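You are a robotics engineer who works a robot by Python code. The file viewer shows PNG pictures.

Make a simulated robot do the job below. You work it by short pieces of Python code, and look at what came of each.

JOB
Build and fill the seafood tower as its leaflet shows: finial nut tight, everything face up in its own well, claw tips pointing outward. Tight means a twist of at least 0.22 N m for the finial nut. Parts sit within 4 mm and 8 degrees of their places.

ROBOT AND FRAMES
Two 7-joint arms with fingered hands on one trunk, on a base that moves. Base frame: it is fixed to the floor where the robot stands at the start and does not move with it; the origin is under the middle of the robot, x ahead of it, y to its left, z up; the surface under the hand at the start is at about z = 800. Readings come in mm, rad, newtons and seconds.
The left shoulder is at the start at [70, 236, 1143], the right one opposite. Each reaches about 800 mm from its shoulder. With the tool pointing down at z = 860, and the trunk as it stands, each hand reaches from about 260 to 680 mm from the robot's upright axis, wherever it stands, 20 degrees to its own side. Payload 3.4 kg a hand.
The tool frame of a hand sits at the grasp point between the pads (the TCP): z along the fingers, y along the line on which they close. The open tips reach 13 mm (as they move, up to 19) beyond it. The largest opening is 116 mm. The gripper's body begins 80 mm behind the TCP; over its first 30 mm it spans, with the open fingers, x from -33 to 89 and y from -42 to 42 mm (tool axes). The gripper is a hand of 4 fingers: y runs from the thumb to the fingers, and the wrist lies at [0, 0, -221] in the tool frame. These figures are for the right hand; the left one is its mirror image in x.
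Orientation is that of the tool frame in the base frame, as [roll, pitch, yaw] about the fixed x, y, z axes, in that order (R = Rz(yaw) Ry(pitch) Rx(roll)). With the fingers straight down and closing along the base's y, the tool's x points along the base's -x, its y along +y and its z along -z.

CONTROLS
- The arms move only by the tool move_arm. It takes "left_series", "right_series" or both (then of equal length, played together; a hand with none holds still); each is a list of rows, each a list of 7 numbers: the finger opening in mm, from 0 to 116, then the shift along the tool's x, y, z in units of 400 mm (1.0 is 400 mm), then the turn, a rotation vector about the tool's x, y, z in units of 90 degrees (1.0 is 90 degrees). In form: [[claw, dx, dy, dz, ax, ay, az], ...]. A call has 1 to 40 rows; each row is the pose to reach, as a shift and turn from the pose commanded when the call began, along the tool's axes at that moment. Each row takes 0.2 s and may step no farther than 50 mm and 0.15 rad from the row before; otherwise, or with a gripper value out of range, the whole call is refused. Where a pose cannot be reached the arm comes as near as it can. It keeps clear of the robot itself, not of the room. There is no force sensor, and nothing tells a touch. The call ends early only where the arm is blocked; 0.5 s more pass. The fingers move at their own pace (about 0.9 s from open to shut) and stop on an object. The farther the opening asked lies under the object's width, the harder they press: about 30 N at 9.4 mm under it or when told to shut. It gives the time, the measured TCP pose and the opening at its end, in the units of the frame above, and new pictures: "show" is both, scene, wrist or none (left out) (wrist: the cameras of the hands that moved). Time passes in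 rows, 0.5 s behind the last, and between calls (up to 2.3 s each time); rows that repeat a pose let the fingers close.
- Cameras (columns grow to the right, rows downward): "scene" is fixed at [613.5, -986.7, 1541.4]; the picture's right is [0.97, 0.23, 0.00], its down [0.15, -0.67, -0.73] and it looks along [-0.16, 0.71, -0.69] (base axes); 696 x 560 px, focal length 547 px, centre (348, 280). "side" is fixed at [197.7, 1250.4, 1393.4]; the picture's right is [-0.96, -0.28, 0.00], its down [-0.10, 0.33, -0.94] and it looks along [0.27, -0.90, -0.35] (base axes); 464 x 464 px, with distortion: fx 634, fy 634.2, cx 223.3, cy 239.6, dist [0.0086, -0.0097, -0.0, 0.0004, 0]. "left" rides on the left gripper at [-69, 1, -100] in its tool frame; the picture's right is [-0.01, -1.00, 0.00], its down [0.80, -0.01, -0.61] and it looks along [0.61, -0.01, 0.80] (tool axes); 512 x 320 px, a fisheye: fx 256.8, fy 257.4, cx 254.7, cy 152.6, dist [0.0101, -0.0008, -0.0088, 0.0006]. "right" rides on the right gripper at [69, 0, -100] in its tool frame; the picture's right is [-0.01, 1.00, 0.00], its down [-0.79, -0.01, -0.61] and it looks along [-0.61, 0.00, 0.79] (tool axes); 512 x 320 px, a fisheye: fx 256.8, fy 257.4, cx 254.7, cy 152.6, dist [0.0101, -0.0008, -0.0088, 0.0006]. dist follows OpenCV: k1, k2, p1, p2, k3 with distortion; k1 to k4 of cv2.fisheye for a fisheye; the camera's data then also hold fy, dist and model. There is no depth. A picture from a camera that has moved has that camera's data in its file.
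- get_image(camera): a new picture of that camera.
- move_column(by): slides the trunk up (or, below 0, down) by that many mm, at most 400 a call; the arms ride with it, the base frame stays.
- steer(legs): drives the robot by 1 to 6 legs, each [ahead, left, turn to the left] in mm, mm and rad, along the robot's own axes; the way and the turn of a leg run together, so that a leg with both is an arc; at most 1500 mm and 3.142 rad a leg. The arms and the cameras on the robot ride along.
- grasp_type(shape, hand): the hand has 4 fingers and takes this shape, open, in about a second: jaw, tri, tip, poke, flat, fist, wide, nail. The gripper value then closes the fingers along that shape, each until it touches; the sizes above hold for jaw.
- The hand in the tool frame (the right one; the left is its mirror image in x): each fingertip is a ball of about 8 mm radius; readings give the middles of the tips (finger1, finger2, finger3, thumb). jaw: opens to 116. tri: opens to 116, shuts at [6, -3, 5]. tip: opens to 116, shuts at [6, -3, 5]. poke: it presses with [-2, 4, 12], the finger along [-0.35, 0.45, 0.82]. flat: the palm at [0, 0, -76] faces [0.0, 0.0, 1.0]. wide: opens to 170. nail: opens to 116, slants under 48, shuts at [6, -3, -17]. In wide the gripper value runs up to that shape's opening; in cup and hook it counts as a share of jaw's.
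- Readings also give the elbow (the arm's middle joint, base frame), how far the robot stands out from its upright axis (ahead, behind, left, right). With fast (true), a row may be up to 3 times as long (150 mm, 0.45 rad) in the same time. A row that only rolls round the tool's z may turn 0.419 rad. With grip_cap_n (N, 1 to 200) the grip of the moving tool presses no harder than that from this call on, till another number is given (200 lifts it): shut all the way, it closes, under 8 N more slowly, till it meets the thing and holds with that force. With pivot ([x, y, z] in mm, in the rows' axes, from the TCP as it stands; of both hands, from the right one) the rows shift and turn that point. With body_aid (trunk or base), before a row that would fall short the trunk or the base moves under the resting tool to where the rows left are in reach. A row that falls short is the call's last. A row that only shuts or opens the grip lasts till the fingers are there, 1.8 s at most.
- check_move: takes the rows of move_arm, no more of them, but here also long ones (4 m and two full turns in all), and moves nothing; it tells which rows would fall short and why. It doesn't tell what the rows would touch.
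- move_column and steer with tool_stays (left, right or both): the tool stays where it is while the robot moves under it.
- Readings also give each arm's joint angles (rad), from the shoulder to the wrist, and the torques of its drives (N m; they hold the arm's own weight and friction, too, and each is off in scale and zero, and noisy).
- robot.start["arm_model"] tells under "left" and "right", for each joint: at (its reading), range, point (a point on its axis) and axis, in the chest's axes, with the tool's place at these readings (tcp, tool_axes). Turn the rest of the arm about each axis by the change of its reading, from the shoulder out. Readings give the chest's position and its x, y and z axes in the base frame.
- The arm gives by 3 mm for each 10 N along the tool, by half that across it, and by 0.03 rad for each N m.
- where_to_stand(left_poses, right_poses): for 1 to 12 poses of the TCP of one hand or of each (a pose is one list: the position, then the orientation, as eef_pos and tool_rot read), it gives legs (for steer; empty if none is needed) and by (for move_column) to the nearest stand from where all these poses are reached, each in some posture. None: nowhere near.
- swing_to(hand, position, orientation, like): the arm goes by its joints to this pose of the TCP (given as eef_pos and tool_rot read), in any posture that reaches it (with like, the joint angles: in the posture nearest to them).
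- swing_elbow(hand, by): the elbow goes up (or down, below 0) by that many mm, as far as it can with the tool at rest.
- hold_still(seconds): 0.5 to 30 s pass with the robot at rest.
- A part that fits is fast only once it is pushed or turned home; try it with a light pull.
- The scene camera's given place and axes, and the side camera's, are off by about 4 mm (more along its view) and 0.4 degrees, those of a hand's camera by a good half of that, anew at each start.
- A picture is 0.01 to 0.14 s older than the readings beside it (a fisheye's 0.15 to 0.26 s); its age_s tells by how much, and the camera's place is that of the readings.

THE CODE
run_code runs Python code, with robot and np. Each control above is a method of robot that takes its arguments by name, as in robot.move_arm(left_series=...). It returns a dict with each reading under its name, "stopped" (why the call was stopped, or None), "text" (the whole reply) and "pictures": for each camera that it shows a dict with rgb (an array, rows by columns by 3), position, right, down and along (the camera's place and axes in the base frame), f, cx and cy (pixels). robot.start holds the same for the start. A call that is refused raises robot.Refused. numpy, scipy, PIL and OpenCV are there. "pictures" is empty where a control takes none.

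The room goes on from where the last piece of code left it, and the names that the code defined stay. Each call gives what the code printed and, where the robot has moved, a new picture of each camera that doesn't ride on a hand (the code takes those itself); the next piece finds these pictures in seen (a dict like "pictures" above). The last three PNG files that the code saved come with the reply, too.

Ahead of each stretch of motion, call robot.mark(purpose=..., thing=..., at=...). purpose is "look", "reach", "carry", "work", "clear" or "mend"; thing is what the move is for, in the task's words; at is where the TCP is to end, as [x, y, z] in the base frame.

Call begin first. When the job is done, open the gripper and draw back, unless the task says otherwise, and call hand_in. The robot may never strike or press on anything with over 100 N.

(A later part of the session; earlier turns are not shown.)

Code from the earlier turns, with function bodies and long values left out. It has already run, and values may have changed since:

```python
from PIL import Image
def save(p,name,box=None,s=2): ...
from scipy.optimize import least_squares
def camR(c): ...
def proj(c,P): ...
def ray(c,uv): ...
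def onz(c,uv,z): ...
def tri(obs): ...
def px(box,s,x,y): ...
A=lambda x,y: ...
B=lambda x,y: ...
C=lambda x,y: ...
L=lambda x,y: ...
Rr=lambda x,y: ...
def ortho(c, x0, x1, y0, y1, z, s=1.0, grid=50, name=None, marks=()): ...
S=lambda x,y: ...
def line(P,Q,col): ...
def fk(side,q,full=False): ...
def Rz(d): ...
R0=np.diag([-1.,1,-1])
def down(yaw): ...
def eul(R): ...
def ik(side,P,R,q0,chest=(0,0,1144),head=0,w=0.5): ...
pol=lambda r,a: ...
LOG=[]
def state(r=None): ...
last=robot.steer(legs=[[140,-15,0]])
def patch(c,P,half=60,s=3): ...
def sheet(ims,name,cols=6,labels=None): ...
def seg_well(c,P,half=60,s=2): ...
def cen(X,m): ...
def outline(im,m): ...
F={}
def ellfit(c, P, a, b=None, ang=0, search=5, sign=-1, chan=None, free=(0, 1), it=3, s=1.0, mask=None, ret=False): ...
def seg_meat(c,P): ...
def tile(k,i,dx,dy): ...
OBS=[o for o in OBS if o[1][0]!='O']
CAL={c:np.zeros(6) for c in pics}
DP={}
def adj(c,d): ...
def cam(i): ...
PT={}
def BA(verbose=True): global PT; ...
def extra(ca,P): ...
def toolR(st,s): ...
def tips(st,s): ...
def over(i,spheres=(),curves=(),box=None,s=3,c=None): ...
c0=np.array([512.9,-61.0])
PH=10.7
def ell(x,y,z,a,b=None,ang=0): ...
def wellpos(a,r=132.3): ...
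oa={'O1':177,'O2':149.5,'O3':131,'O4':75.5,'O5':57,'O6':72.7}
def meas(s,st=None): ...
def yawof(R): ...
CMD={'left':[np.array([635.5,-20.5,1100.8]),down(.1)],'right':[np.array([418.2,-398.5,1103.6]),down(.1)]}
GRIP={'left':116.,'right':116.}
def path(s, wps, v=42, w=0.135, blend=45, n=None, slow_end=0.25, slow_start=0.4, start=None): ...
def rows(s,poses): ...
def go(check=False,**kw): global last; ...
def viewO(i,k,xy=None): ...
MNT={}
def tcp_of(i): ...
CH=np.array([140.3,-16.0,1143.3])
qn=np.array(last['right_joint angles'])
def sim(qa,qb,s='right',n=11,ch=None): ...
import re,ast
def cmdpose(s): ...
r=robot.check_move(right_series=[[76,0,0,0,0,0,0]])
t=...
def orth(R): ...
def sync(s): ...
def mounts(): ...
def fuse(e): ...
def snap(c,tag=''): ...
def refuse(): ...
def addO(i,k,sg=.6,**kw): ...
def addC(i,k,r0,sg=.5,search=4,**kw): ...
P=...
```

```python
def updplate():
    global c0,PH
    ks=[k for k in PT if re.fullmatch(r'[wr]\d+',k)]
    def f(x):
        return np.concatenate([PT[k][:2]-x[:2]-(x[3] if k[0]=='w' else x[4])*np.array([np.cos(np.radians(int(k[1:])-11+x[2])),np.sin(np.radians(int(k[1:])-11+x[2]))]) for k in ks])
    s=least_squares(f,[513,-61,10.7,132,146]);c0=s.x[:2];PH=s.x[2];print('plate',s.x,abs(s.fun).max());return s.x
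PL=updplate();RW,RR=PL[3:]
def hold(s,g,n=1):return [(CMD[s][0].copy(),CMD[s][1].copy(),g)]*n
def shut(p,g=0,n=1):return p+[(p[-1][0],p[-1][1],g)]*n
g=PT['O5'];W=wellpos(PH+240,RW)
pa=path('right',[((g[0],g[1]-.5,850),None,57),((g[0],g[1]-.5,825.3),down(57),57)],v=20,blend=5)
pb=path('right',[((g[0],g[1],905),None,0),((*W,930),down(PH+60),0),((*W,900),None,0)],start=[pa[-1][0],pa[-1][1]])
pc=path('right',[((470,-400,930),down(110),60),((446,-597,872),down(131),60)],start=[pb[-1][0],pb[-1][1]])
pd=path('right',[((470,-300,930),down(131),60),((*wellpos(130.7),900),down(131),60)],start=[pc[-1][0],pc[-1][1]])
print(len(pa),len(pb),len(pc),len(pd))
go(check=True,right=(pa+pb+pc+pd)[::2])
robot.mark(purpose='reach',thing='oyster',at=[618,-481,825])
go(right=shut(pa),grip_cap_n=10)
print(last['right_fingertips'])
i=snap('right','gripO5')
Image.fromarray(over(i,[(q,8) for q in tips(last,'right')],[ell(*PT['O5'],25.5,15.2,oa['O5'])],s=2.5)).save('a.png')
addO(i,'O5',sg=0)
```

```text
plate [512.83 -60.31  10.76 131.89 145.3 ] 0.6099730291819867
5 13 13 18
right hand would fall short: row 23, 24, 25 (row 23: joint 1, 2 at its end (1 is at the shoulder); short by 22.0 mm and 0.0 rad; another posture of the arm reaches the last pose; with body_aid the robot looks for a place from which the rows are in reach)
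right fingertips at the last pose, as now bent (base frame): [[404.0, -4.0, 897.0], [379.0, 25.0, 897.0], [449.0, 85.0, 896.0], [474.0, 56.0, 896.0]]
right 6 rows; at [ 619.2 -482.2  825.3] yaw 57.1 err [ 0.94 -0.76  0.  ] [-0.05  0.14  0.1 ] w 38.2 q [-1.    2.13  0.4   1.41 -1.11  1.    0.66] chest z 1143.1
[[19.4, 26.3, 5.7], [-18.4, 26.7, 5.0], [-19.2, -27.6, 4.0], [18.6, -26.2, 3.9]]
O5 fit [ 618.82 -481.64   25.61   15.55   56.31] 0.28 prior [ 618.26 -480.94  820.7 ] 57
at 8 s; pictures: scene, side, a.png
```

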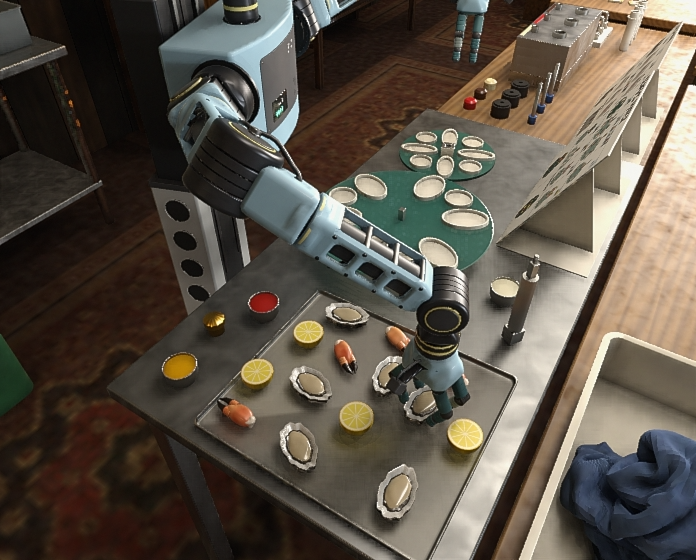

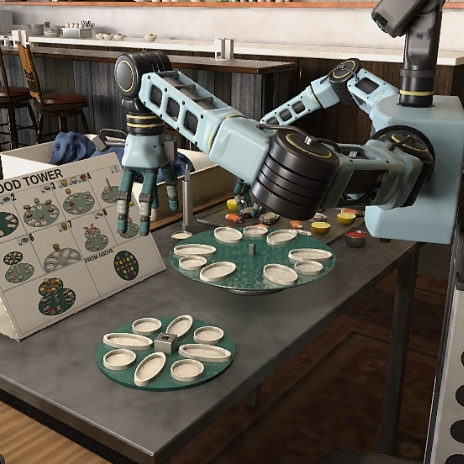

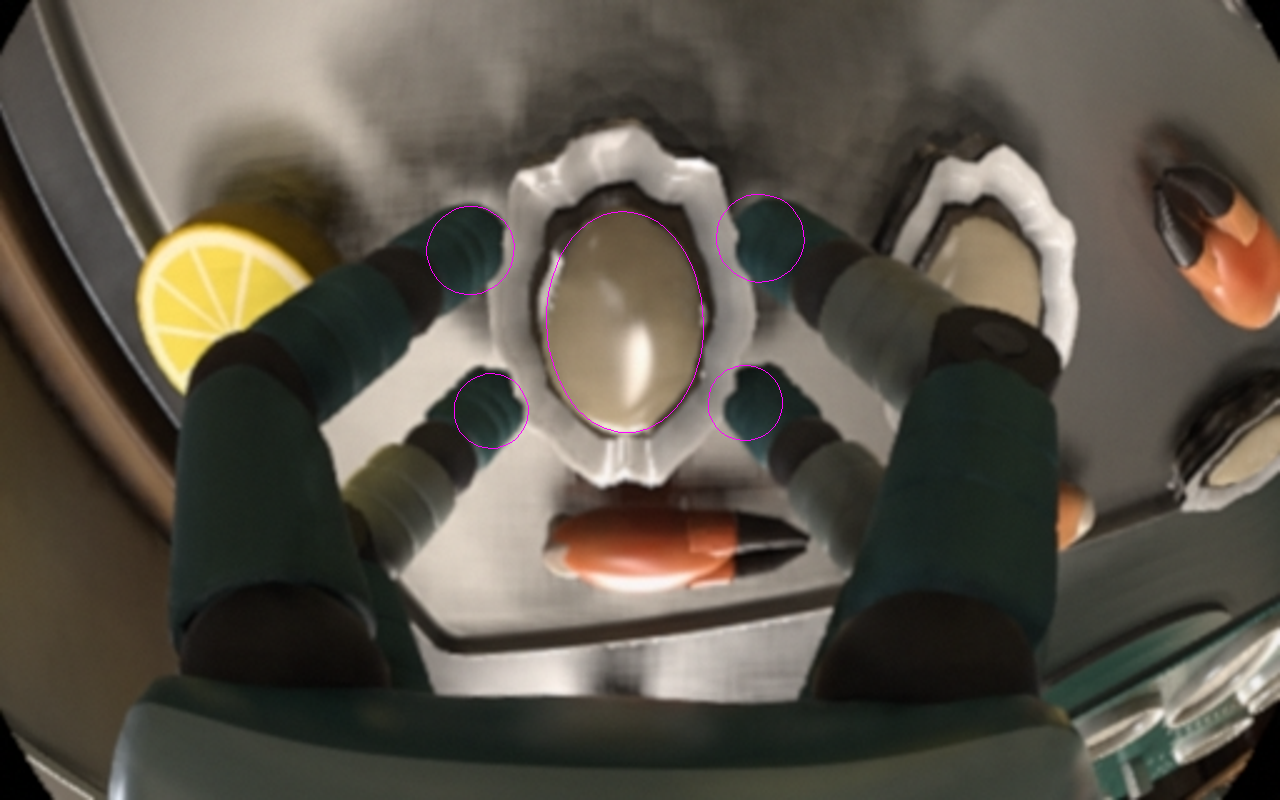

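```python
def inhand(i,z_tool,a,b,ang=0,xy=(0,0),**kw):
    # ellipse fit in the tool frame (axes: X=-tool x, Y=tool y, Z=-tool z)
    c=toolcam(i);return ellfit(c,(*xy,-z_tool),a,b,ang,**kw)
def toolcam(i):
    e=LOG[i];P,R=e['tcp'];c=adj(e['p'],CAL[e['cam']]);M=R0@R.T
    o=dict(c);o['position']=M@(c['position']-P);o['right'],o['down'],o['along']=camR(c)@M.T;return o
ig=len(LOG)-1;zt=LOG[ig]['tcp'][0][2]-PT['O5'][2]
print(zt,inhand(ig,zt,25.5,15.3,search=3,free=(0,1,2,3,4)))
robot.mark(purpose='carry',thing='oyster',at=[*W,877])
p0=CMD['right'][0]
go(right=path('right',[((p0[0],p0[1],905),None,0),((*W,935),down(PH+60),0),((*W,899),None,0)],slow_start=.2))
i=snap('right','overW251')
print(inhand(i,zt,25.5,15.3,search=3,free=(0,1,2,3,4)),last['right_fingertips'])
def wells(z=862.5):return [ell(*wellpos(PH+60*k,RW),z,50,32,PH+60*k) for k in range(6)]+[ell(*wellpos(PH+30+120*k,RR),z,31.5) for k in range(3)]
Image.fromarray(over(i,curves=wells(),s=2.5)).save('a.png')
```

```text
5.241156291019593 (array([-0.12, -0.13, 25.62, 15.54, -0.81]), np.float64(0.28359670481328114))
right 13 rows; at [ 470.  -184.7  899.8] yaw 70.8 err [0.63 0.13 0.8 ] [0.27 0.25 0.04] w 38.5 q [-0.77  2.36  0.68  2.39 -1.35  1.02  1.63] chest z 1143.7
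(array([ 0.47, -0.28, 25.96, 15.57, -1.55]), np.float64(0.2712645954795273)) [[19.4, 26.3, 5.7], [-18.4, 26.7, 5.0], [-19.2, -27.6, 4.0], [18.6, -26.2, 3.9]]
at 12 s; pictures: scene, side, a.png
```

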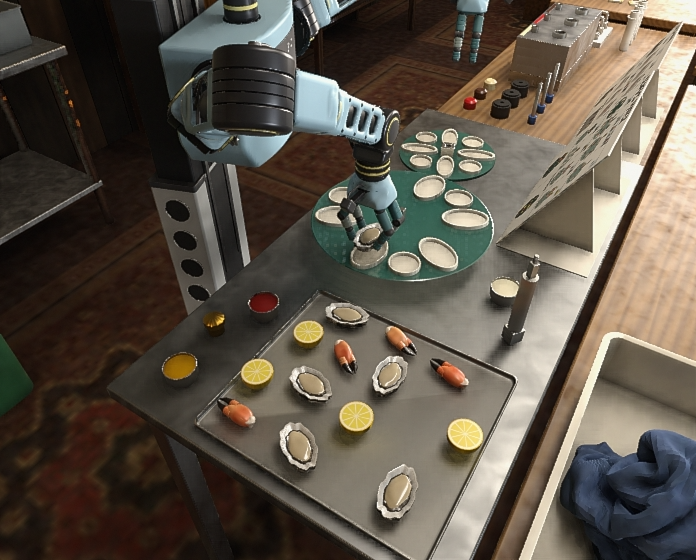

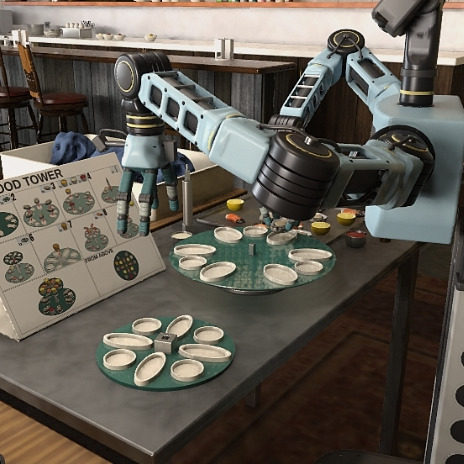

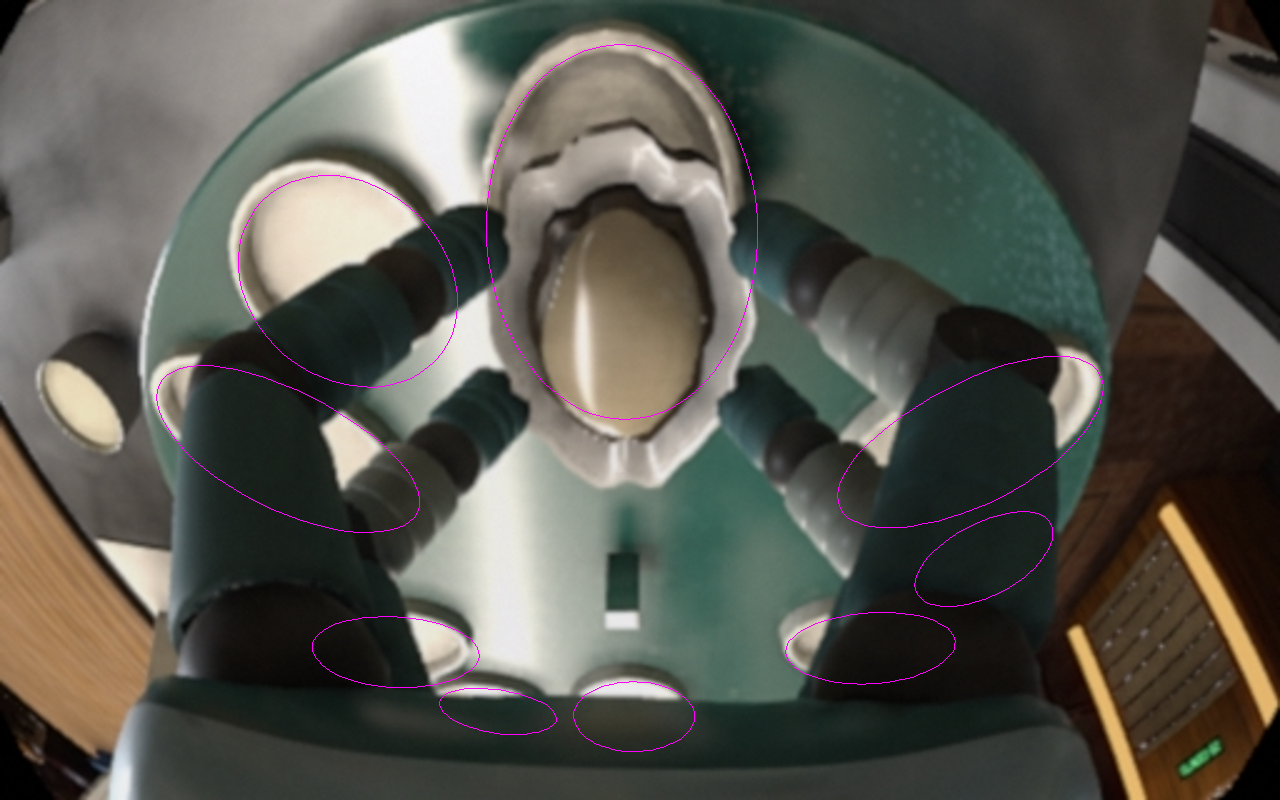

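```python
i2=snap('right','overW251b');print(LOG[i]['raw']['position'],LOG[i2]['raw']['position'],LOG[i2]['tcp'][0],LOG[i]['raw']['age_s'])
print(np.abs(LOG[i]['p']['rgb'].astype(float)-LOG[i2]['p']['rgb']).mean())
pegsq=lambda z,h=5,a=PH-30:np.array([[h,h,0],[h,-h,0],[-h,-h,0],[-h,h,0],[h,h,0]])@Rz(a).T+[*c0,z]
Image.fromarray(over(i2,curves=wells()+[pegsq(879),pegsq(854.5),ell(*c0,854.5,189),ell(*PT['white'],27.5)],s=2.8)).save('a.png')
Image.fromarray(over(i2,box=(160,0,350,130),s=6)).save('b.png')
```

```text
[ 445.6 -250.1 1000.1] [ 445.6 -250.1 1000.1] [ 469.26 -184.59  899.92] 0.251
2.123152669270833
at 12 s; pictures: a.png, b.png
```

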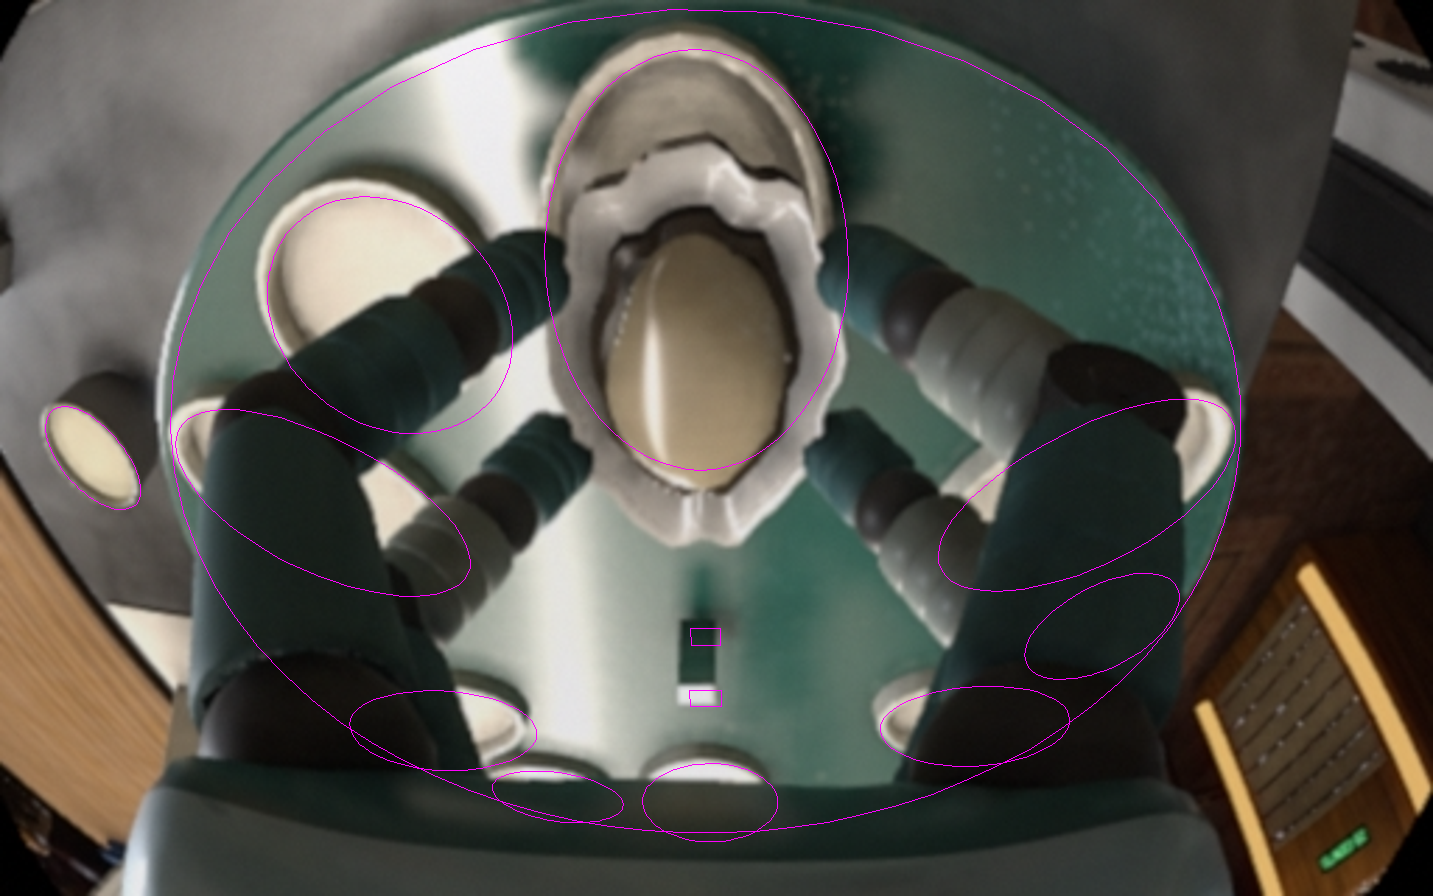

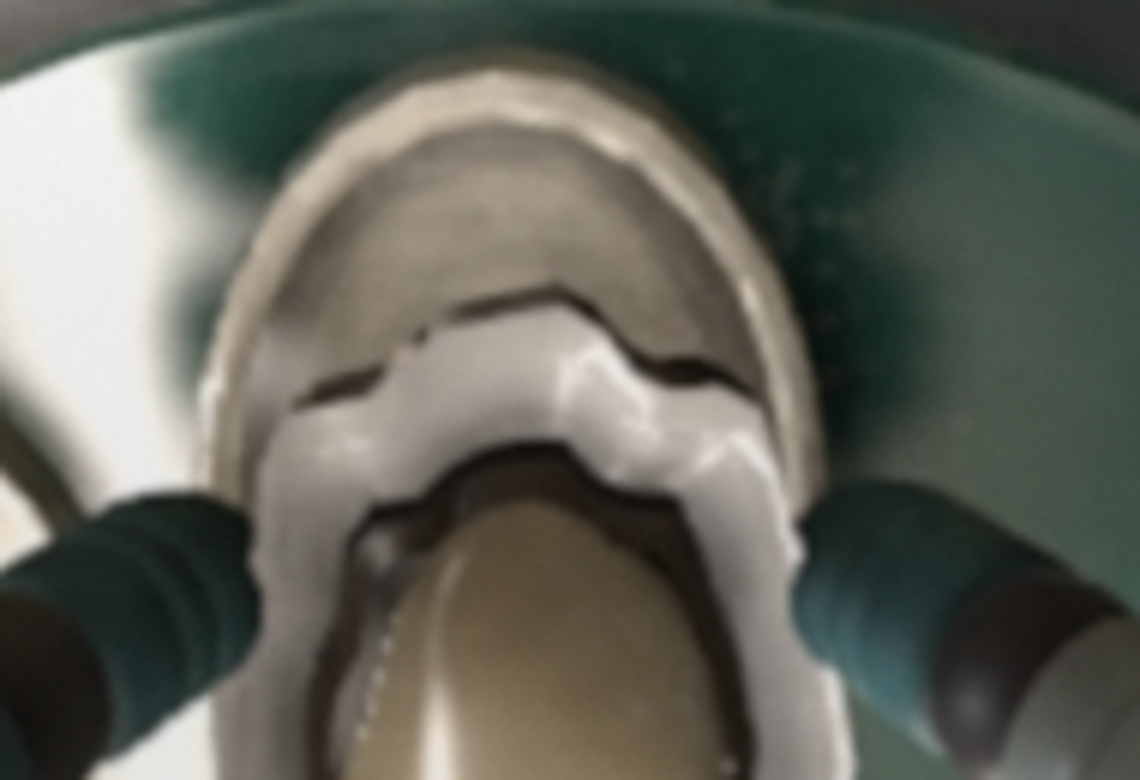

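```python
def rimfit(i,a,round_=False,mask=None,off=(0,0),sg=.5,z=None,search=3.5):
    z=z or PT['r161'][2]+3.5
    xy=wellpos(PH+a-11,RR if round_ else RW)+off
    par,r,pts=ellfit(cam(i),(*xy,z),31.5 if round_ else 50,31.5 if round_ else 32,PH+a-11,search=search,free=(0,1),mask=mask,ret=True)
    print('rim',a,par,round(r,2),'model',xy-off,len(pts))
    if sg:OBS.append((i,('r' if round_ else 'w')+str(a),proj(cam(i),[par[0],par[1],z-3.5])[0],sg))
    return ell(par[0],par[1],z,*par[2:])
cv=[rimfit(i2,251,mask=lambda a:(a>175)&(a<330),off=(.5,-3)),rimfit(i2,281,True,mask=lambda a:(a>205)&(a<355),off=(.5,-3))]
OBS.append((i2,'pegtop',px((0,0),2.8,697,694.5),.4))
addC(i2,'white',27,sg=0)
OBS.append((i2,'white',px((0,0),2.8,90,455),.5))
Image.fromarray(over(i2,curves=cv,box=(60,0,350,160),s=4)).save('a.png')
BA();PL=updplate();RW,RR=PL[3:];print(DP)
Image.fromarray(over(i2,curves=wells(PT['r161'][2]+3.5)+[pegsq(PT['pegtop'][2],6),ell(*PT['white'],27.5)],s=2.8)).save('b.png')
```

```text
rim 251 [ 470.61 -188.47   50.     32.    250.76] 0.2 model [ 469.37 -184.83] 34
rim 281 [ 539.93 -207.64   31.5    31.5   280.76] 0.1 model [ 539.95 -203.06] 37
white fit [ 735.39 -199.95   28.61   28.61    0.  ] 0.27 prior [ 733.35 -197.97  830.72]
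rms 0.3842899876217242
scene [-1.61 -1.81 -2.03 -1.58  0.06 -2.36] [1.97 2.04 2.4  1.83 1.93 2.  ]
side [ 1.13  1.22  0.72  3.84 -1.85  4.65] [2.36 2.51 3.85 1.66 1.5  2.68]
left [ 1.96  0.02  1.45  1.48 -1.75  0.05] [1.14 1.2  1.44 2.32 1.84 1.7 ]
right [ 3.5   1.65  2.07  0.52 -3.75  0.29] [0.93 1.1  1.33 2.03 1.89 1.78]
O1 [ 455.68 -323.68  820.59] [0.96 0.94 1.59] [(0, 0.1), (3, 0.2), (5, 0.0), (6, 0.1)]
O2 [ 433.96 -486.    820.48] [1.   1.04 1.65] [(0, 0.2), (3, 0.1), (5, 0.2), (4, 0.4)]
O3 [ 447.18 -596.37  820.61] [1.09 1.21 1.66] [(0, 0.2), (3, 0.1), (5, 0.1)]
O4 [ 555.17 -440.16  820.53] [1.04 1.09 1.64] [(0, 0.1), (5, 0.2), (4, 0.2)]
O5 [ 618.74 -480.39  820.82] [0.98 1.02 1.63] [(0, 0.1), (5, 0.2), (4, 0.2), (6, 0.1)]
hubtop [579.51 312.81 827.73] [1.17 1.4  1.78] [(0, 0.5), (1, 0.5), (2, 0.2), (4, 0.7), (7, 0.3)]
lem1 [ 401.5  -387.1   829.39] [0.89 0.88 1.59] [(0, 0.2), (3, 0.1), (5, 0.2), (1, 0.0)]
lem2 [ 344.   -488.12  829.38] [0.98 1.01 1.6 ] [(0, 0.0), (3, 0.1), (4, 0.3), (1, 0.1)]
lem3 [ 519.19 -534.13  829.37] [0.97 1.05 1.6 ] [(0, 0.1), (3, 0.0), (5, 0.1), (4, 0.2), (1, 0.1)]
lem4 [ 681.78 -528.41  829.47] [1.08 1.1  1.6 ] [(0, 0.1), (3, 0.1), (5, 0.3), (4, 0.3), (1, 0.2), (6, 0.6)]
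pegtop [513.97 -61.66 879.14] [0.94 1.17 1.57] [(0, 0.7), (1, 0.5), (2, 0.1), (10, 0.1)]
posttop [ 750.94 -293.92  991.42] [1.38 1.47 1.81] [(0, 0.2), (1, 0.5), (5, 0.5)]
r161 [376.73 -12.92 859.41] [1.04 1.05 1.53] [(2, 0.1), (4, 0.1), (5, 0.4)]
r281 [ 540.28 -205.46  859.27] [1.08 0.98 1.63] [(0, 0.5), (10, 0.1)]
r41 [623.19  34.41 859.51] [1.01 1.16 1.65] [(4, 0.0), (0, 0.4)]
red [ 302.41 -337.58  831.27] [1.04 1.09 1.84] [(0, 0.3), (3, 0.3), (1, 0.1)]
s135 [516.51 375.33 812.25] [1.19 1.48 1.73] [(2, 0.1), (4, 0.1), (0, 0.3), (1, 0.4), (7, 0.2)]
s225 [518.45 250.83 813.06] [1.16 1.35 1.86] [(2, 0.1), (7, 0.1)]
s315 [641.87 254.05 811.24] [1.29 3.12 3.88] [(4, 0.0), (0, 0.1)]
s45 [640.65 377.78 812.35] [1.29 1.83 1.86] [(4, 0.0), (0, 0.1), (1, 0.1)]
t180 [505.86 312.95 812.33] [1.24 1.43 1.95] [(2, 0.0), (7, 0.1)]
t270 [580.06 240.01 811.43] [1.48 2.75 3.54] [(4, 0.0), (0, 0.0)]
w131 [428.03  38.75 859.44] [1.06 1.1  1.66] [(2, 0.0), (4, 0.1)]
w191 [384.63 -85.53 859.48] [1.03 0.99 1.62] [(2, 0.1), (4, 0.1), (5, 0.0)]
w251 [ 470.37 -186.14  859.08] [0.89 0.92 1.58] [(2, 0.2), (0, 0.2), (10, 0.2)]
w311 [ 599.27 -161.29  859.49] [0.98 1.04 1.62] [(4, 0.0), (0, 0.3)]
w71 [556.62  63.87 859.7 ] [1.01 1.14 1.57] [(4, 0.1), (0, 0.2), (7, 0.2)]
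white [ 733.7  -197.71  830.08] [1.25 1.15 1.67] [(0, 0.2), (1, 0.2), (3, 0.5), (10, 0.2)]
yel [ 217.99 -506.53  831.62] [1.43 1.63 2.12] [(0, 0.0), (1, 0.1)]
plate [513.58 -61.22  10.74 131.8  145.76] 1.0298982618103878
{2: array([ 0.08,  0.29, -0.06,  0.9 , -0.74, -0.08]), 3: array([ 0.62,  0.21,  0.17,  0.5 , -2.07, -0.03]), 4: array([ 0.31, -0.35, -0.01, -0.68, -0.7 , -0.04]), 5: array([-0.18, -0.01,  0.27, -0.29,  0.48, -0.55]), 6: array([-0.39, -0.45, -0.27, -0.71,  0.66,  0.08]), 7: array([-0.11,  0.06,  0.16,  0.31,  0.81,  0.13]), 10: array([ 0.45,  0.47, -0.05,  0.69, -0.42,  0.61])}
at 12 s; pictures: a.png, b.png
```

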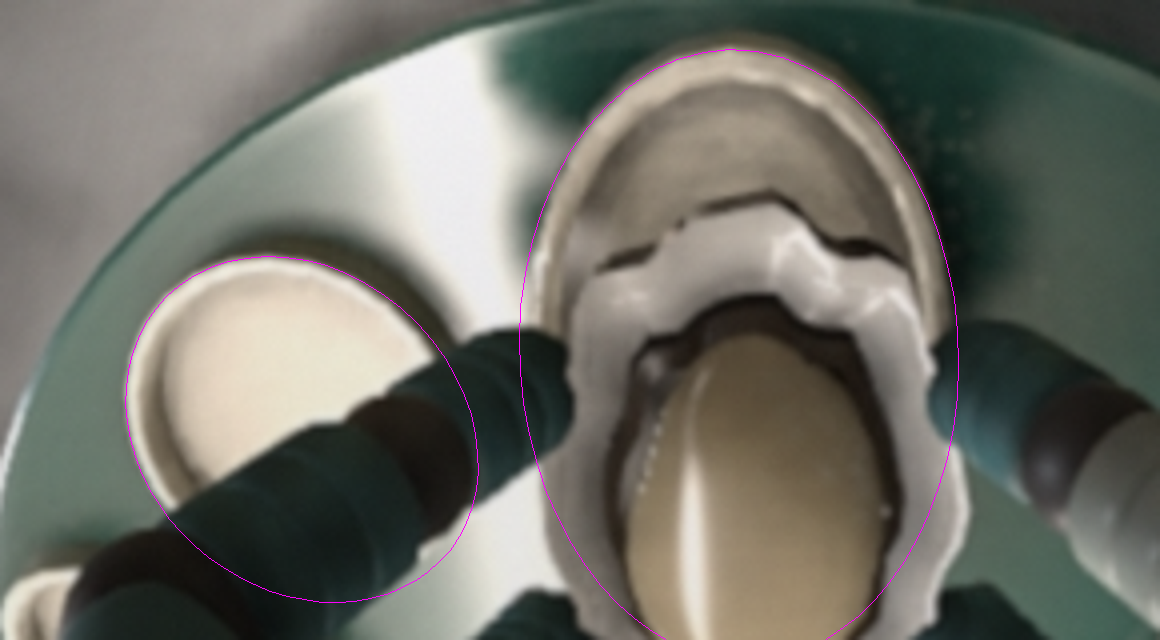

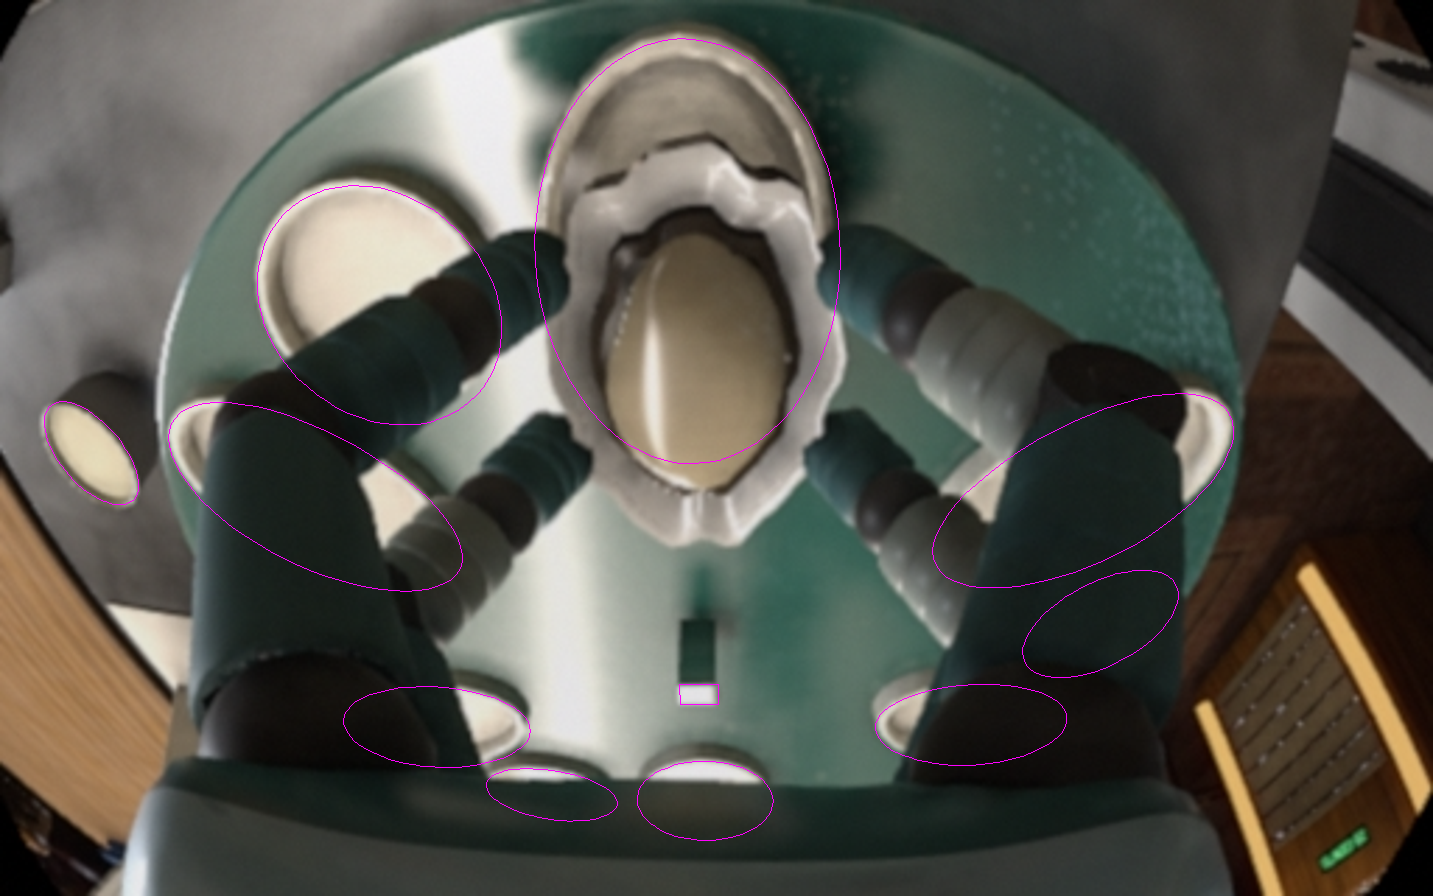

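```python
print(inhand(i2,zt,25.5,15.3,search=3,free=(0,1,2,3,4)))
qn=np.array(last['right_joint angles']);W=wellpos(PH+240,RW)
for Pa,ya,Pb,yb,like in [((*W,935),70.7,(447,-596,920),131,[1.0,1.5,-1.2,1.6,-1.5,1.5,0]),
   ((*W,935),70.7,(434,-486,920),149,[1.0,1.5,-1.2,2.2,-1.5,1.5,0]),
   ((*W,935),70.7,(555,-440,920),75,[1.4,1.3,-1.5,1.8,-1.5,1.5,1]),
   ((460,-350,940),100,(447,-596,900),131,[0.6,1.5,-1.0,1.6,-1.5,1.5,0]),
   ]:
    qa,e=ik('right',Pa,down(ya),qn,CH);qb,e2=ik('right',Pb,down(yb),np.array(like),CH)
    print(qa,qb,round(e,1),round(e2,1));sim(qa,qb)
```

```text
(array([ 1.6 ,  0.19, 25.92, 15.57, -1.39]), np.float64(0.2545354832404802))
[-0.7   2.32  0.74  2.37 -1.24  1.11  1.57] [ 1.09  1.91 -1.25  1.72 -1.44  1.43 -0.88] 0.0 0.0
  0.0 [ 470. -186.  935.] tilt nan yaw 71 elbow [ 354. -437. 1284.]
  0.1 [ 507. -244.  950.] tilt 6 yaw 74 elbow [ 324. -448. 1296.]
  0.2 [ 530. -305.  969.] tilt 10 yaw 78 elbow [ 293. -459. 1302.]
  0.3 [ 540. -365.  986.] tilt 13 yaw 81 elbow [ 262. -469. 1301.]
  0.4 [ 538. -422.  999.] tilt 14 yaw 85 elbow [ 234. -479. 1295.]
  0.5 [ 527. -472. 1004.] tilt 14 yaw 90 elbow [ 209. -488. 1282.]
  0.6 [ 511. -515. 1000.] tilt 12 yaw 96 elbow [ 187. -496. 1266.]
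  0.7 [ 492. -548.  988.] tilt 10 yaw 103 elbow [ 171. -503. 1246.]
  0.8 [ 474. -572.  969.] tilt 7 yaw 111 elbow [ 161. -509. 1225.]
  0.9 [ 459. -588.  945.] tilt 4 yaw 121 elbow [ 155. -514. 1203.]
  1.0 [ 447. -596.  920.] tilt nan yaw 131 elbow [ 155. -518. 1182.]
[-0.7   2.32  0.74  2.37 -1.24  1.11  1.57] [ 1.12  1.99 -1.24  2.15 -1.47  1.4  -0.85] 0.0 0.0
  0.0 [ 470. -186.  935.] tilt nan yaw 71 elbow [ 354. -437. 1284.]
  0.1 [ 492. -240.  946.] tilt 6 yaw 77 elbow [ 324. -446. 1298.]
  0.2 [ 505. -293.  959.] tilt 10 yaw 82 elbow [ 293. -456. 1306.]
  0.3 [ 508. -342.  971.] tilt 12 yaw 88 elbow [ 262. -465. 1307.]
  0.4 [ 503. -386.  980.] tilt 13 yaw 94 elbow [ 232. -474. 1302.]
  0.5 [ 492. -422.  983.] tilt 13 yaw 101 elbow [ 205. -482. 1292.]
  0.6 [ 478. -451.  980.] tilt 12 yaw 108 elbow [ 181. -490. 1277.]
  0.7 [ 464. -471.  971.] tilt 10 yaw 117 elbow [ 162. -496. 1258.]
  0.8 [ 451. -484.  957.] tilt 7 yaw 126 elbow [ 147. -502. 1236.]
  0.9 [ 441. -488.  939.] tilt 3 yaw 137 elbow [ 138. -507. 1213.]
  1.0 [ 434. -486.  920.] tilt nan yaw 149 elbow [ 134. -511. 1190.]
[-0.7   2.32  0.74  2.37 -1.24  1.11  1.57] [ 1.45  1.48 -1.46  1.84 -1.58  1.57  0.62] 0.0 0.0
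  0.0 [ 470. -186.  935.] tilt nan yaw 71 elbow [ 354. -437. 1284.]
  0.1 [ 507. -251.  955.] tilt 6 yaw 65 elbow [ 314. -456. 1292.]
  0.2 [ 526. -313.  974.] tilt 9 yaw 59 elbow [ 276. -474. 1289.]
  0.3 [ 532. -366.  986.] tilt 11 yaw 55 elbow [ 244. -489. 1276.]
  0.4 [ 529. -408.  987.] tilt 11 yaw 52 elbow [ 219. -502. 1254.]
  0.5 [ 525. -436.  979.] tilt 9 yaw 51 elbow [ 204. -512. 1228.]
  0.6 [ 523. -450.  965.] tilt 8 yaw 53 elbow [ 199. -519. 1201.]
  0.7 [ 525. -454.  949.] tilt 6 yaw 56 elbow [ 204. -524. 1175.]
  0.8 [ 532. -450.  934.] tilt 5 yaw 61 elbow [ 218. -525. 1156.]
  0.9 [ 543. -444.  923.] tilt 3 yaw 68 elbow [ 238. -524. 1144.]
  1.0 [ 555. -440.  920.] tilt nan yaw 75 elbow [ 261. -520. 1141.]
[ 0.1   2.2  -0.25  2.37 -1.18  1.06  0.41] [ 0.81  1.93 -1.11  1.72 -1.36  1.28 -0.9 ] 0.0 0.0
  0.0 [ 460. -350.  940.] tilt nan yaw 100 elbow [ 220. -476. 1301.]
  0.1 [ 471. -378.  944.] tilt 1 yaw 102 elbow [ 209. -481. 1293.]
  0.2 [ 479. -406.  947.] tilt 3 yaw 105 elbow [ 200. -487. 1285.]
  0.3 [ 483. -434.  947.] tilt 3 yaw 107 elbow [ 192. -491. 1276.]
  0.4 [ 485. -462.  946.] tilt 4 yaw 110 elbow [ 184. -496. 1266.]
  0.5 [ 483. -489.  943.] tilt 4 yaw 113 elbow [ 178. -500. 1256.]
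  0.6 [ 479. -514.  937.] tilt 4 yaw 116 elbow [ 173. -504. 1246.]
  0.7 [ 473. -537.  930.] tilt 3 yaw 119 elbow [ 169. -507. 1235.]
  0.8 [ 466. -559.  921.] tilt 2 yaw 123 elbow [ 167. -510. 1224.]
  0.9 [ 457. -578.  911.] tilt 1 yaw 127 elbow [ 165. -513. 1214.]
  1.0 [ 447. -596.  900.] tilt nan yaw 131 elbow [ 165. -515. 1203.]
at 12 s; pictures: none, as the robot has not moved
```

```python
def place_pose(xy,ang,off,dang):
    yaw=ang-dang;return np.array(xy)-(Rz(yaw)[:2,:2]@np.array(off)),yaw
xy,yaw=place_pose(W,PH+60,(1.2,.1),-1.3)
robot.mark(purpose='carry',thing='oyster',at=[*xy,877.3])
pa=path('right',[((*xy,877.3),down(yaw),0)],v=14)
go(right=shut(pa,56))
i=snap('right','placed1');Image.fromarray(over(i,curves=wells(863),s=2.5)).save('a.png')
robot.mark(purpose='clear',thing='oyster',at=[*xy,925])
go(right=path('right',[((*xy,925),None,60)],v=30))
i=snap('right','placed1up');Image.fromarray(over(i,curves=wells(863)+[ell(*W,820.8+52,25.7,15.5,PH+60)],s=2.5)).save('b.png')
```

```text
right 5 rows; at [ 470.4 -186.8  878.8] yaw 71.9 err [0.58 0.01 1.5 ] [ 0.26 -0.12 -0.09] w 55.8 q [-0.82  2.38  0.64  2.38 -1.43  0.96  1.65] chest z 1143.7
right 4 rows; at [ 470.6 -186.1  925.2] yaw 71.9 err [0.78 0.71 0.2 ] [ 0.26 -0.12 -0.09] w 59.0 q [-0.71  2.31  0.72  2.4  -1.28  1.08  1.57] chest z 1145.1
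at 15 s; pictures: scene, side, a.png, b.png
```

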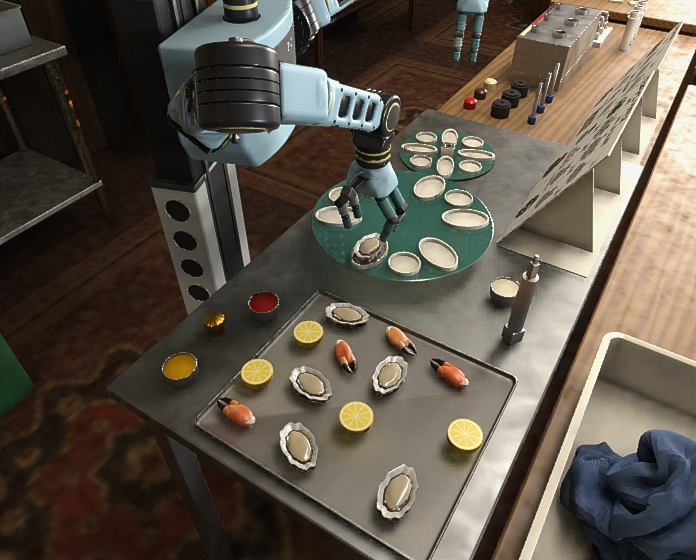

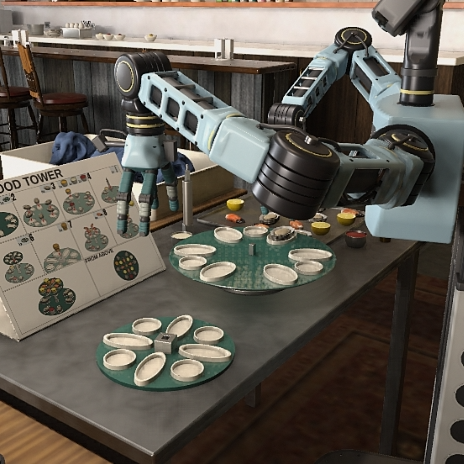

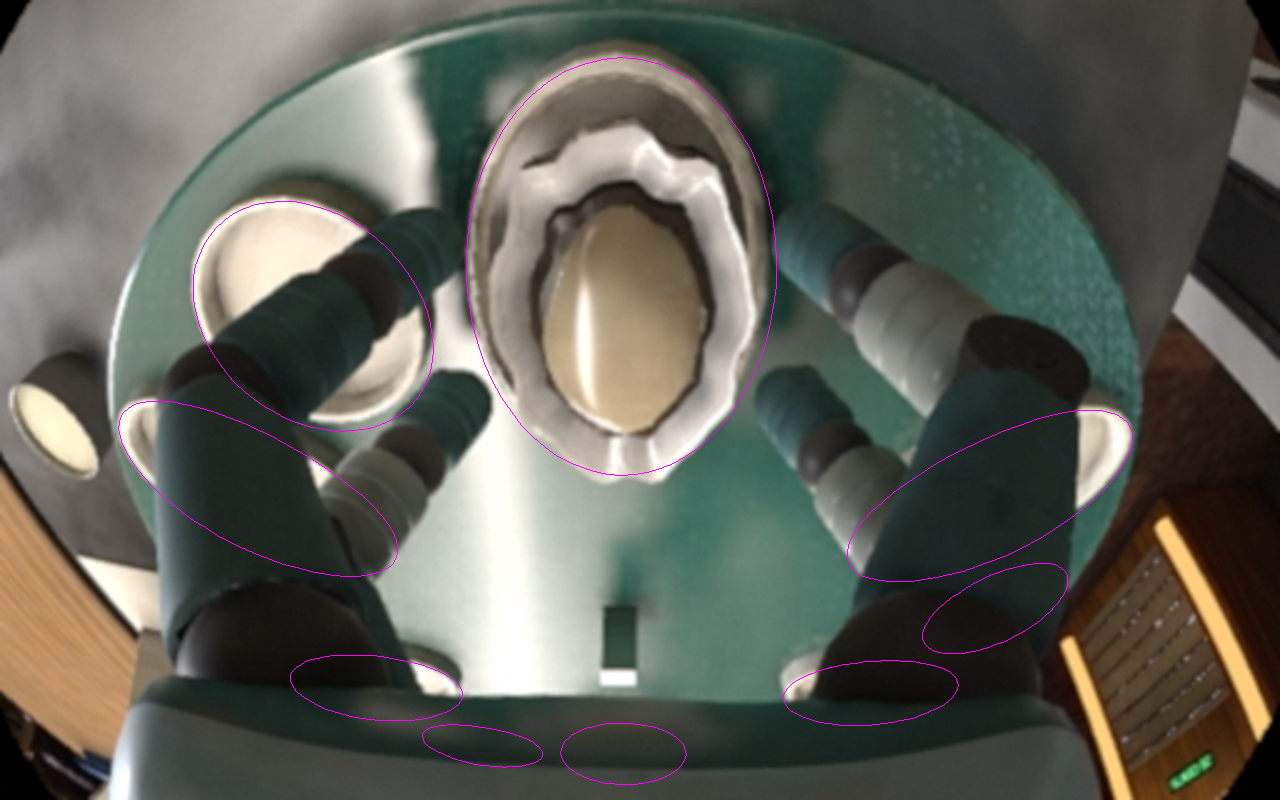

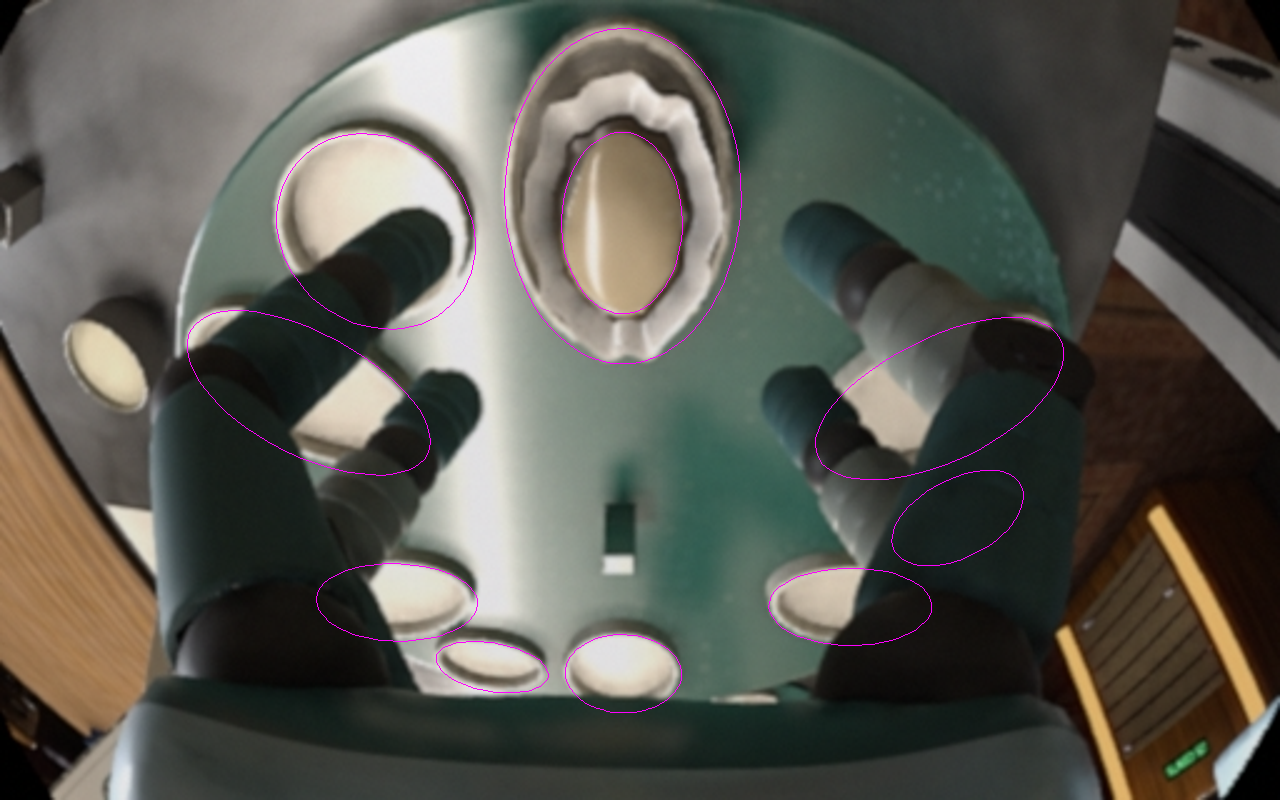

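```python
def tc(i):return LOG[i]['tcp'][0]
PT['P251']=np.array([*W,872.8]);oa['P251']=PH+60;addO(len(LOG)-1,'P251',sg=0)
g=PT['O4']
qb,e2=ik('right',(g[0],g[1],895),down(75.5),np.array([1.55,1.48,-1.55,1.84,-1.58,1.57,0.62]),CH);print(qb)
robot.mark(purpose='reach',thing='oyster',at=[g[0],g[1],895])
last=robot.swing_to(hand='right',position=[g[0],g[1],895],orientation=eul(down(75.5)),like=qb.tolist())
state();print(sync('right'),CMD['right'])
i=snap('right','hoverO4');print(tc(i));addO(i,'O4')
Image.fromarray(over(i,curves=[ell(*PT[k],25.7,15.5,oa[k]) for k in ('O1','O2','O4')],s=2.5)).save('a.png')
```

```text
P251 fit [ 470.28 -185.56   25.95   15.34   70.87] 0.3 prior [ 470.09 -185.64  872.8 ] 70.7350328940729
[ 1.5   1.48 -1.59  1.84 -1.6   1.49  0.61]
left [588.4, 341.1, 1070.7] [3.139, -0.002, -3.137] w 115.8 q [1.92, 1.189, -1.541, 1.705, -1.389, 1.902, -1.023] tq [10.82, -3.03, 5.74, -0.2, 0.17, 0.0, 0.03] el [326.0, 464.2, 1191.1]
right [554.8, -440.7, 895.7] [3.139, -0.002, -1.827] w 59.3 q [1.108, 1.484, -1.171, 1.85, -1.628, 1.525, 0.62] tq [7.31, 4.92, 6.62, 0.37, 0.05, 0.1, 0.05] el [260.0, -521.1, 1133.2]
stopped None t 19.2 chest [141.6, -14.1, 1145.8] base [139.5, -16.0, 0.003]
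[  85.34 -253.16  -29.77] [array([ 555.15, -439.98,  895.23]), array([[-0.25, -0.97,  0.  ],
       [-0.97,  0.25,  0.  ],
       [ 0.  ,  0.  , -1.  ]])]
[ 554.56 -439.81  895.72]
O4 fit [ 555.34 -438.85   25.99   15.67   73.7 ] 0.3 prior [ 555.17 -440.16  820.53] 75.5
at 19 s; pictures: scene, side, a.png
```

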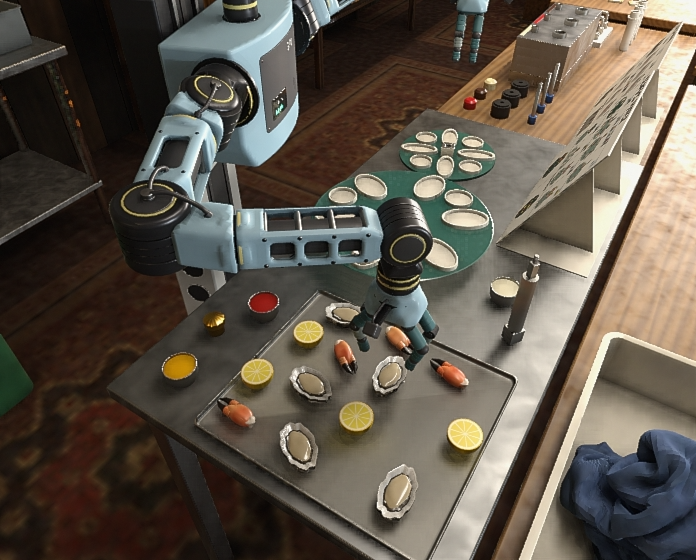

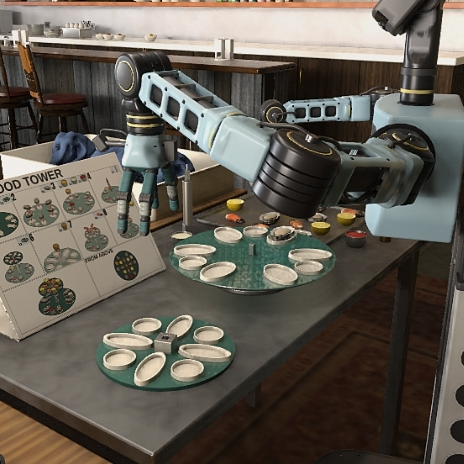

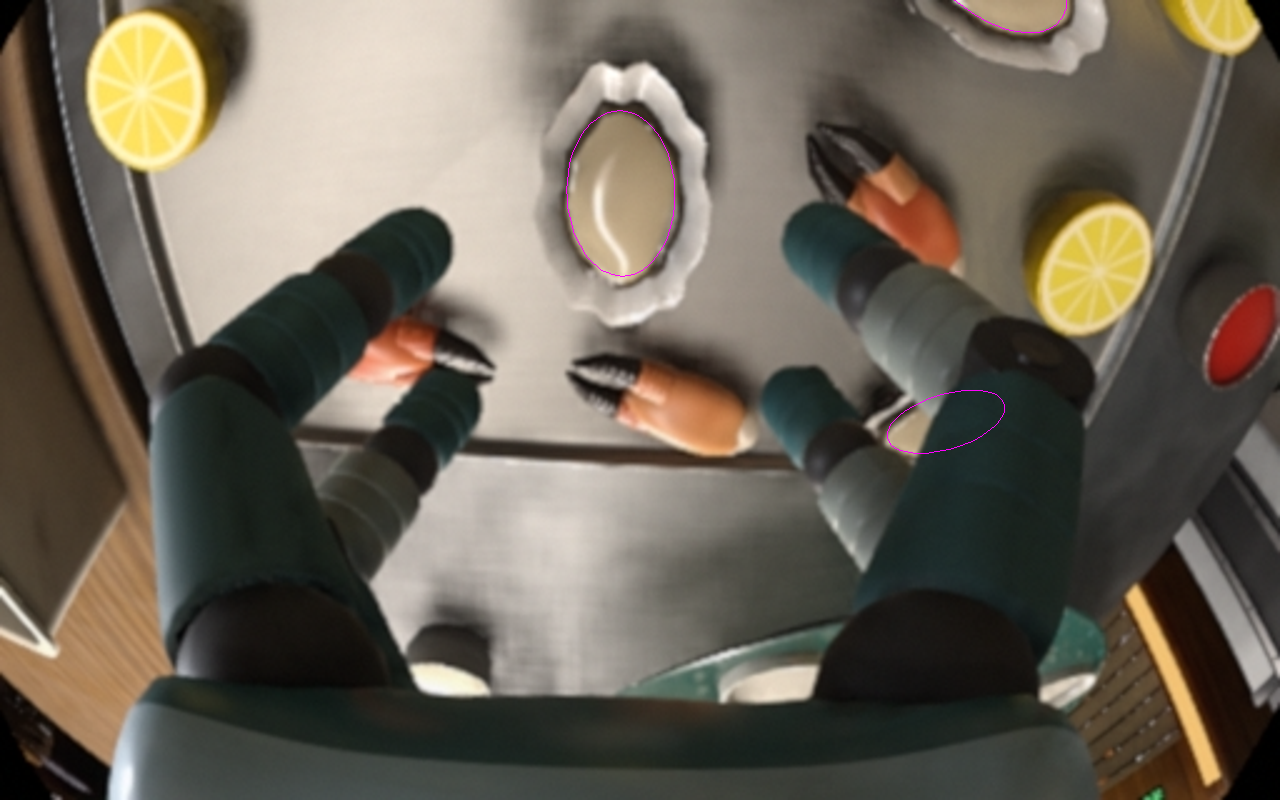

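```python
def ok(**kw):
    r=robot.check_move(**{s+'_series':rows(s,p) for s,p in kw.items()})
    good='every row is in reach' in r['text']
    if not good:print(r['text'])
    return good
def mv(purpose,thing,p,s='right',**kw):
    assert ok(**{s:p}),'out of reach'
    robot.mark(purpose=purpose,thing=thing,at=[float(x) for x in p[-1][0]])
    return go(**{s:p},**kw)
ZG=825.3;DZ=52
def grip_oyster(k,xy,yaw,op=57):
    global IH
    p=path('right',[((*xy,850),down(yaw),op),((*xy,ZG),None,op)],v=26,blend=5)
    mv('reach','oyster',shut(p),grip_cap_n=10)
    i=snap('right','grip'+k);zt=tc(i)[2]-820.7
    par,r=inhand(i,zt,25.7,15.5,search=3,free=(0,1,2,3,4));print('in hand',par,round(r,2),last['right_fingertips']);IH=(par,zt)
    return over(i,s=1.6)
def carry_oyster(a,ang,via=()):
    W=wellpos(PH+a-11,RW);par,zt=IH
    xy,yaw=place_pose(W,ang,par[:2],par[4]);p0=CMD['right'][0]
    p=path('right',[((p0[0],p0[1],905),None,0)]+list(via)+[((*xy,930),down(yaw),0),((*xy,ZG+DZ),None,0)],slow_start=.2,slow_end=.12,blend=35)
    mv('carry','oyster',p)
    i=snap('right','in%d'%a);par,r=inhand(i,zt,25.7,15.5,search=3,free=(0,1,2,3,4));print('in hand',par,round(r,2))
    PT['P%d'%a]=np.array([*W,tc(i)[2]-zt]);oa['P%d'%a]=ang;addO(i,'P%d'%a,sg=0)
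    return over(i,curves=wells(863)+[ell(*PT['P%d'%a],25.7,15.5,ang)],s=1.6)
a=grip_oyster('O4',(555.4,-439.3),74.5)
assert 33<last['right_grip_width']<46
b=carry_oyster(71,PH+60)
sheet([a,b],'a.png',1)
```

```text
right 6 rows; at [ 556.  -440.4  824.8] yaw 74.7 err [ 0.6 -1.1 -0.5] [ 0.05 -0.05  0.25] w 38.1 q [ 0.99  1.44 -1.24  1.8  -1.7   1.34  0.63] chest z 1145.8
in hand [ 0.41  0.56 25.6  15.59 -0.76] 0.33 [[18.9, 28.4, 5.1], [-18.7, 26.7, 4.1], [-18.8, -27.2, 4.7], [19.2, -26.5, 4.2]]
right 18 rows; at [558.2  63.6 876. ] yaw 71.7 err [ 0.74  0.97 -1.3 ] [-0.03  0.1   0.15] w 38.0 q [ 1.32  0.04 -1.45  1.46 -1.84  1.65  1.72] chest z 1147.4
in hand [ 0.7   0.59 25.82 15.66 -0.97] 0.32
P71 fit [558.01  64.08  25.71  15.66  70.62] 0.32 prior [557.06  63.2  872.06] 70.7350328940729
at 27 s; pictures: scene, side, a.png
```

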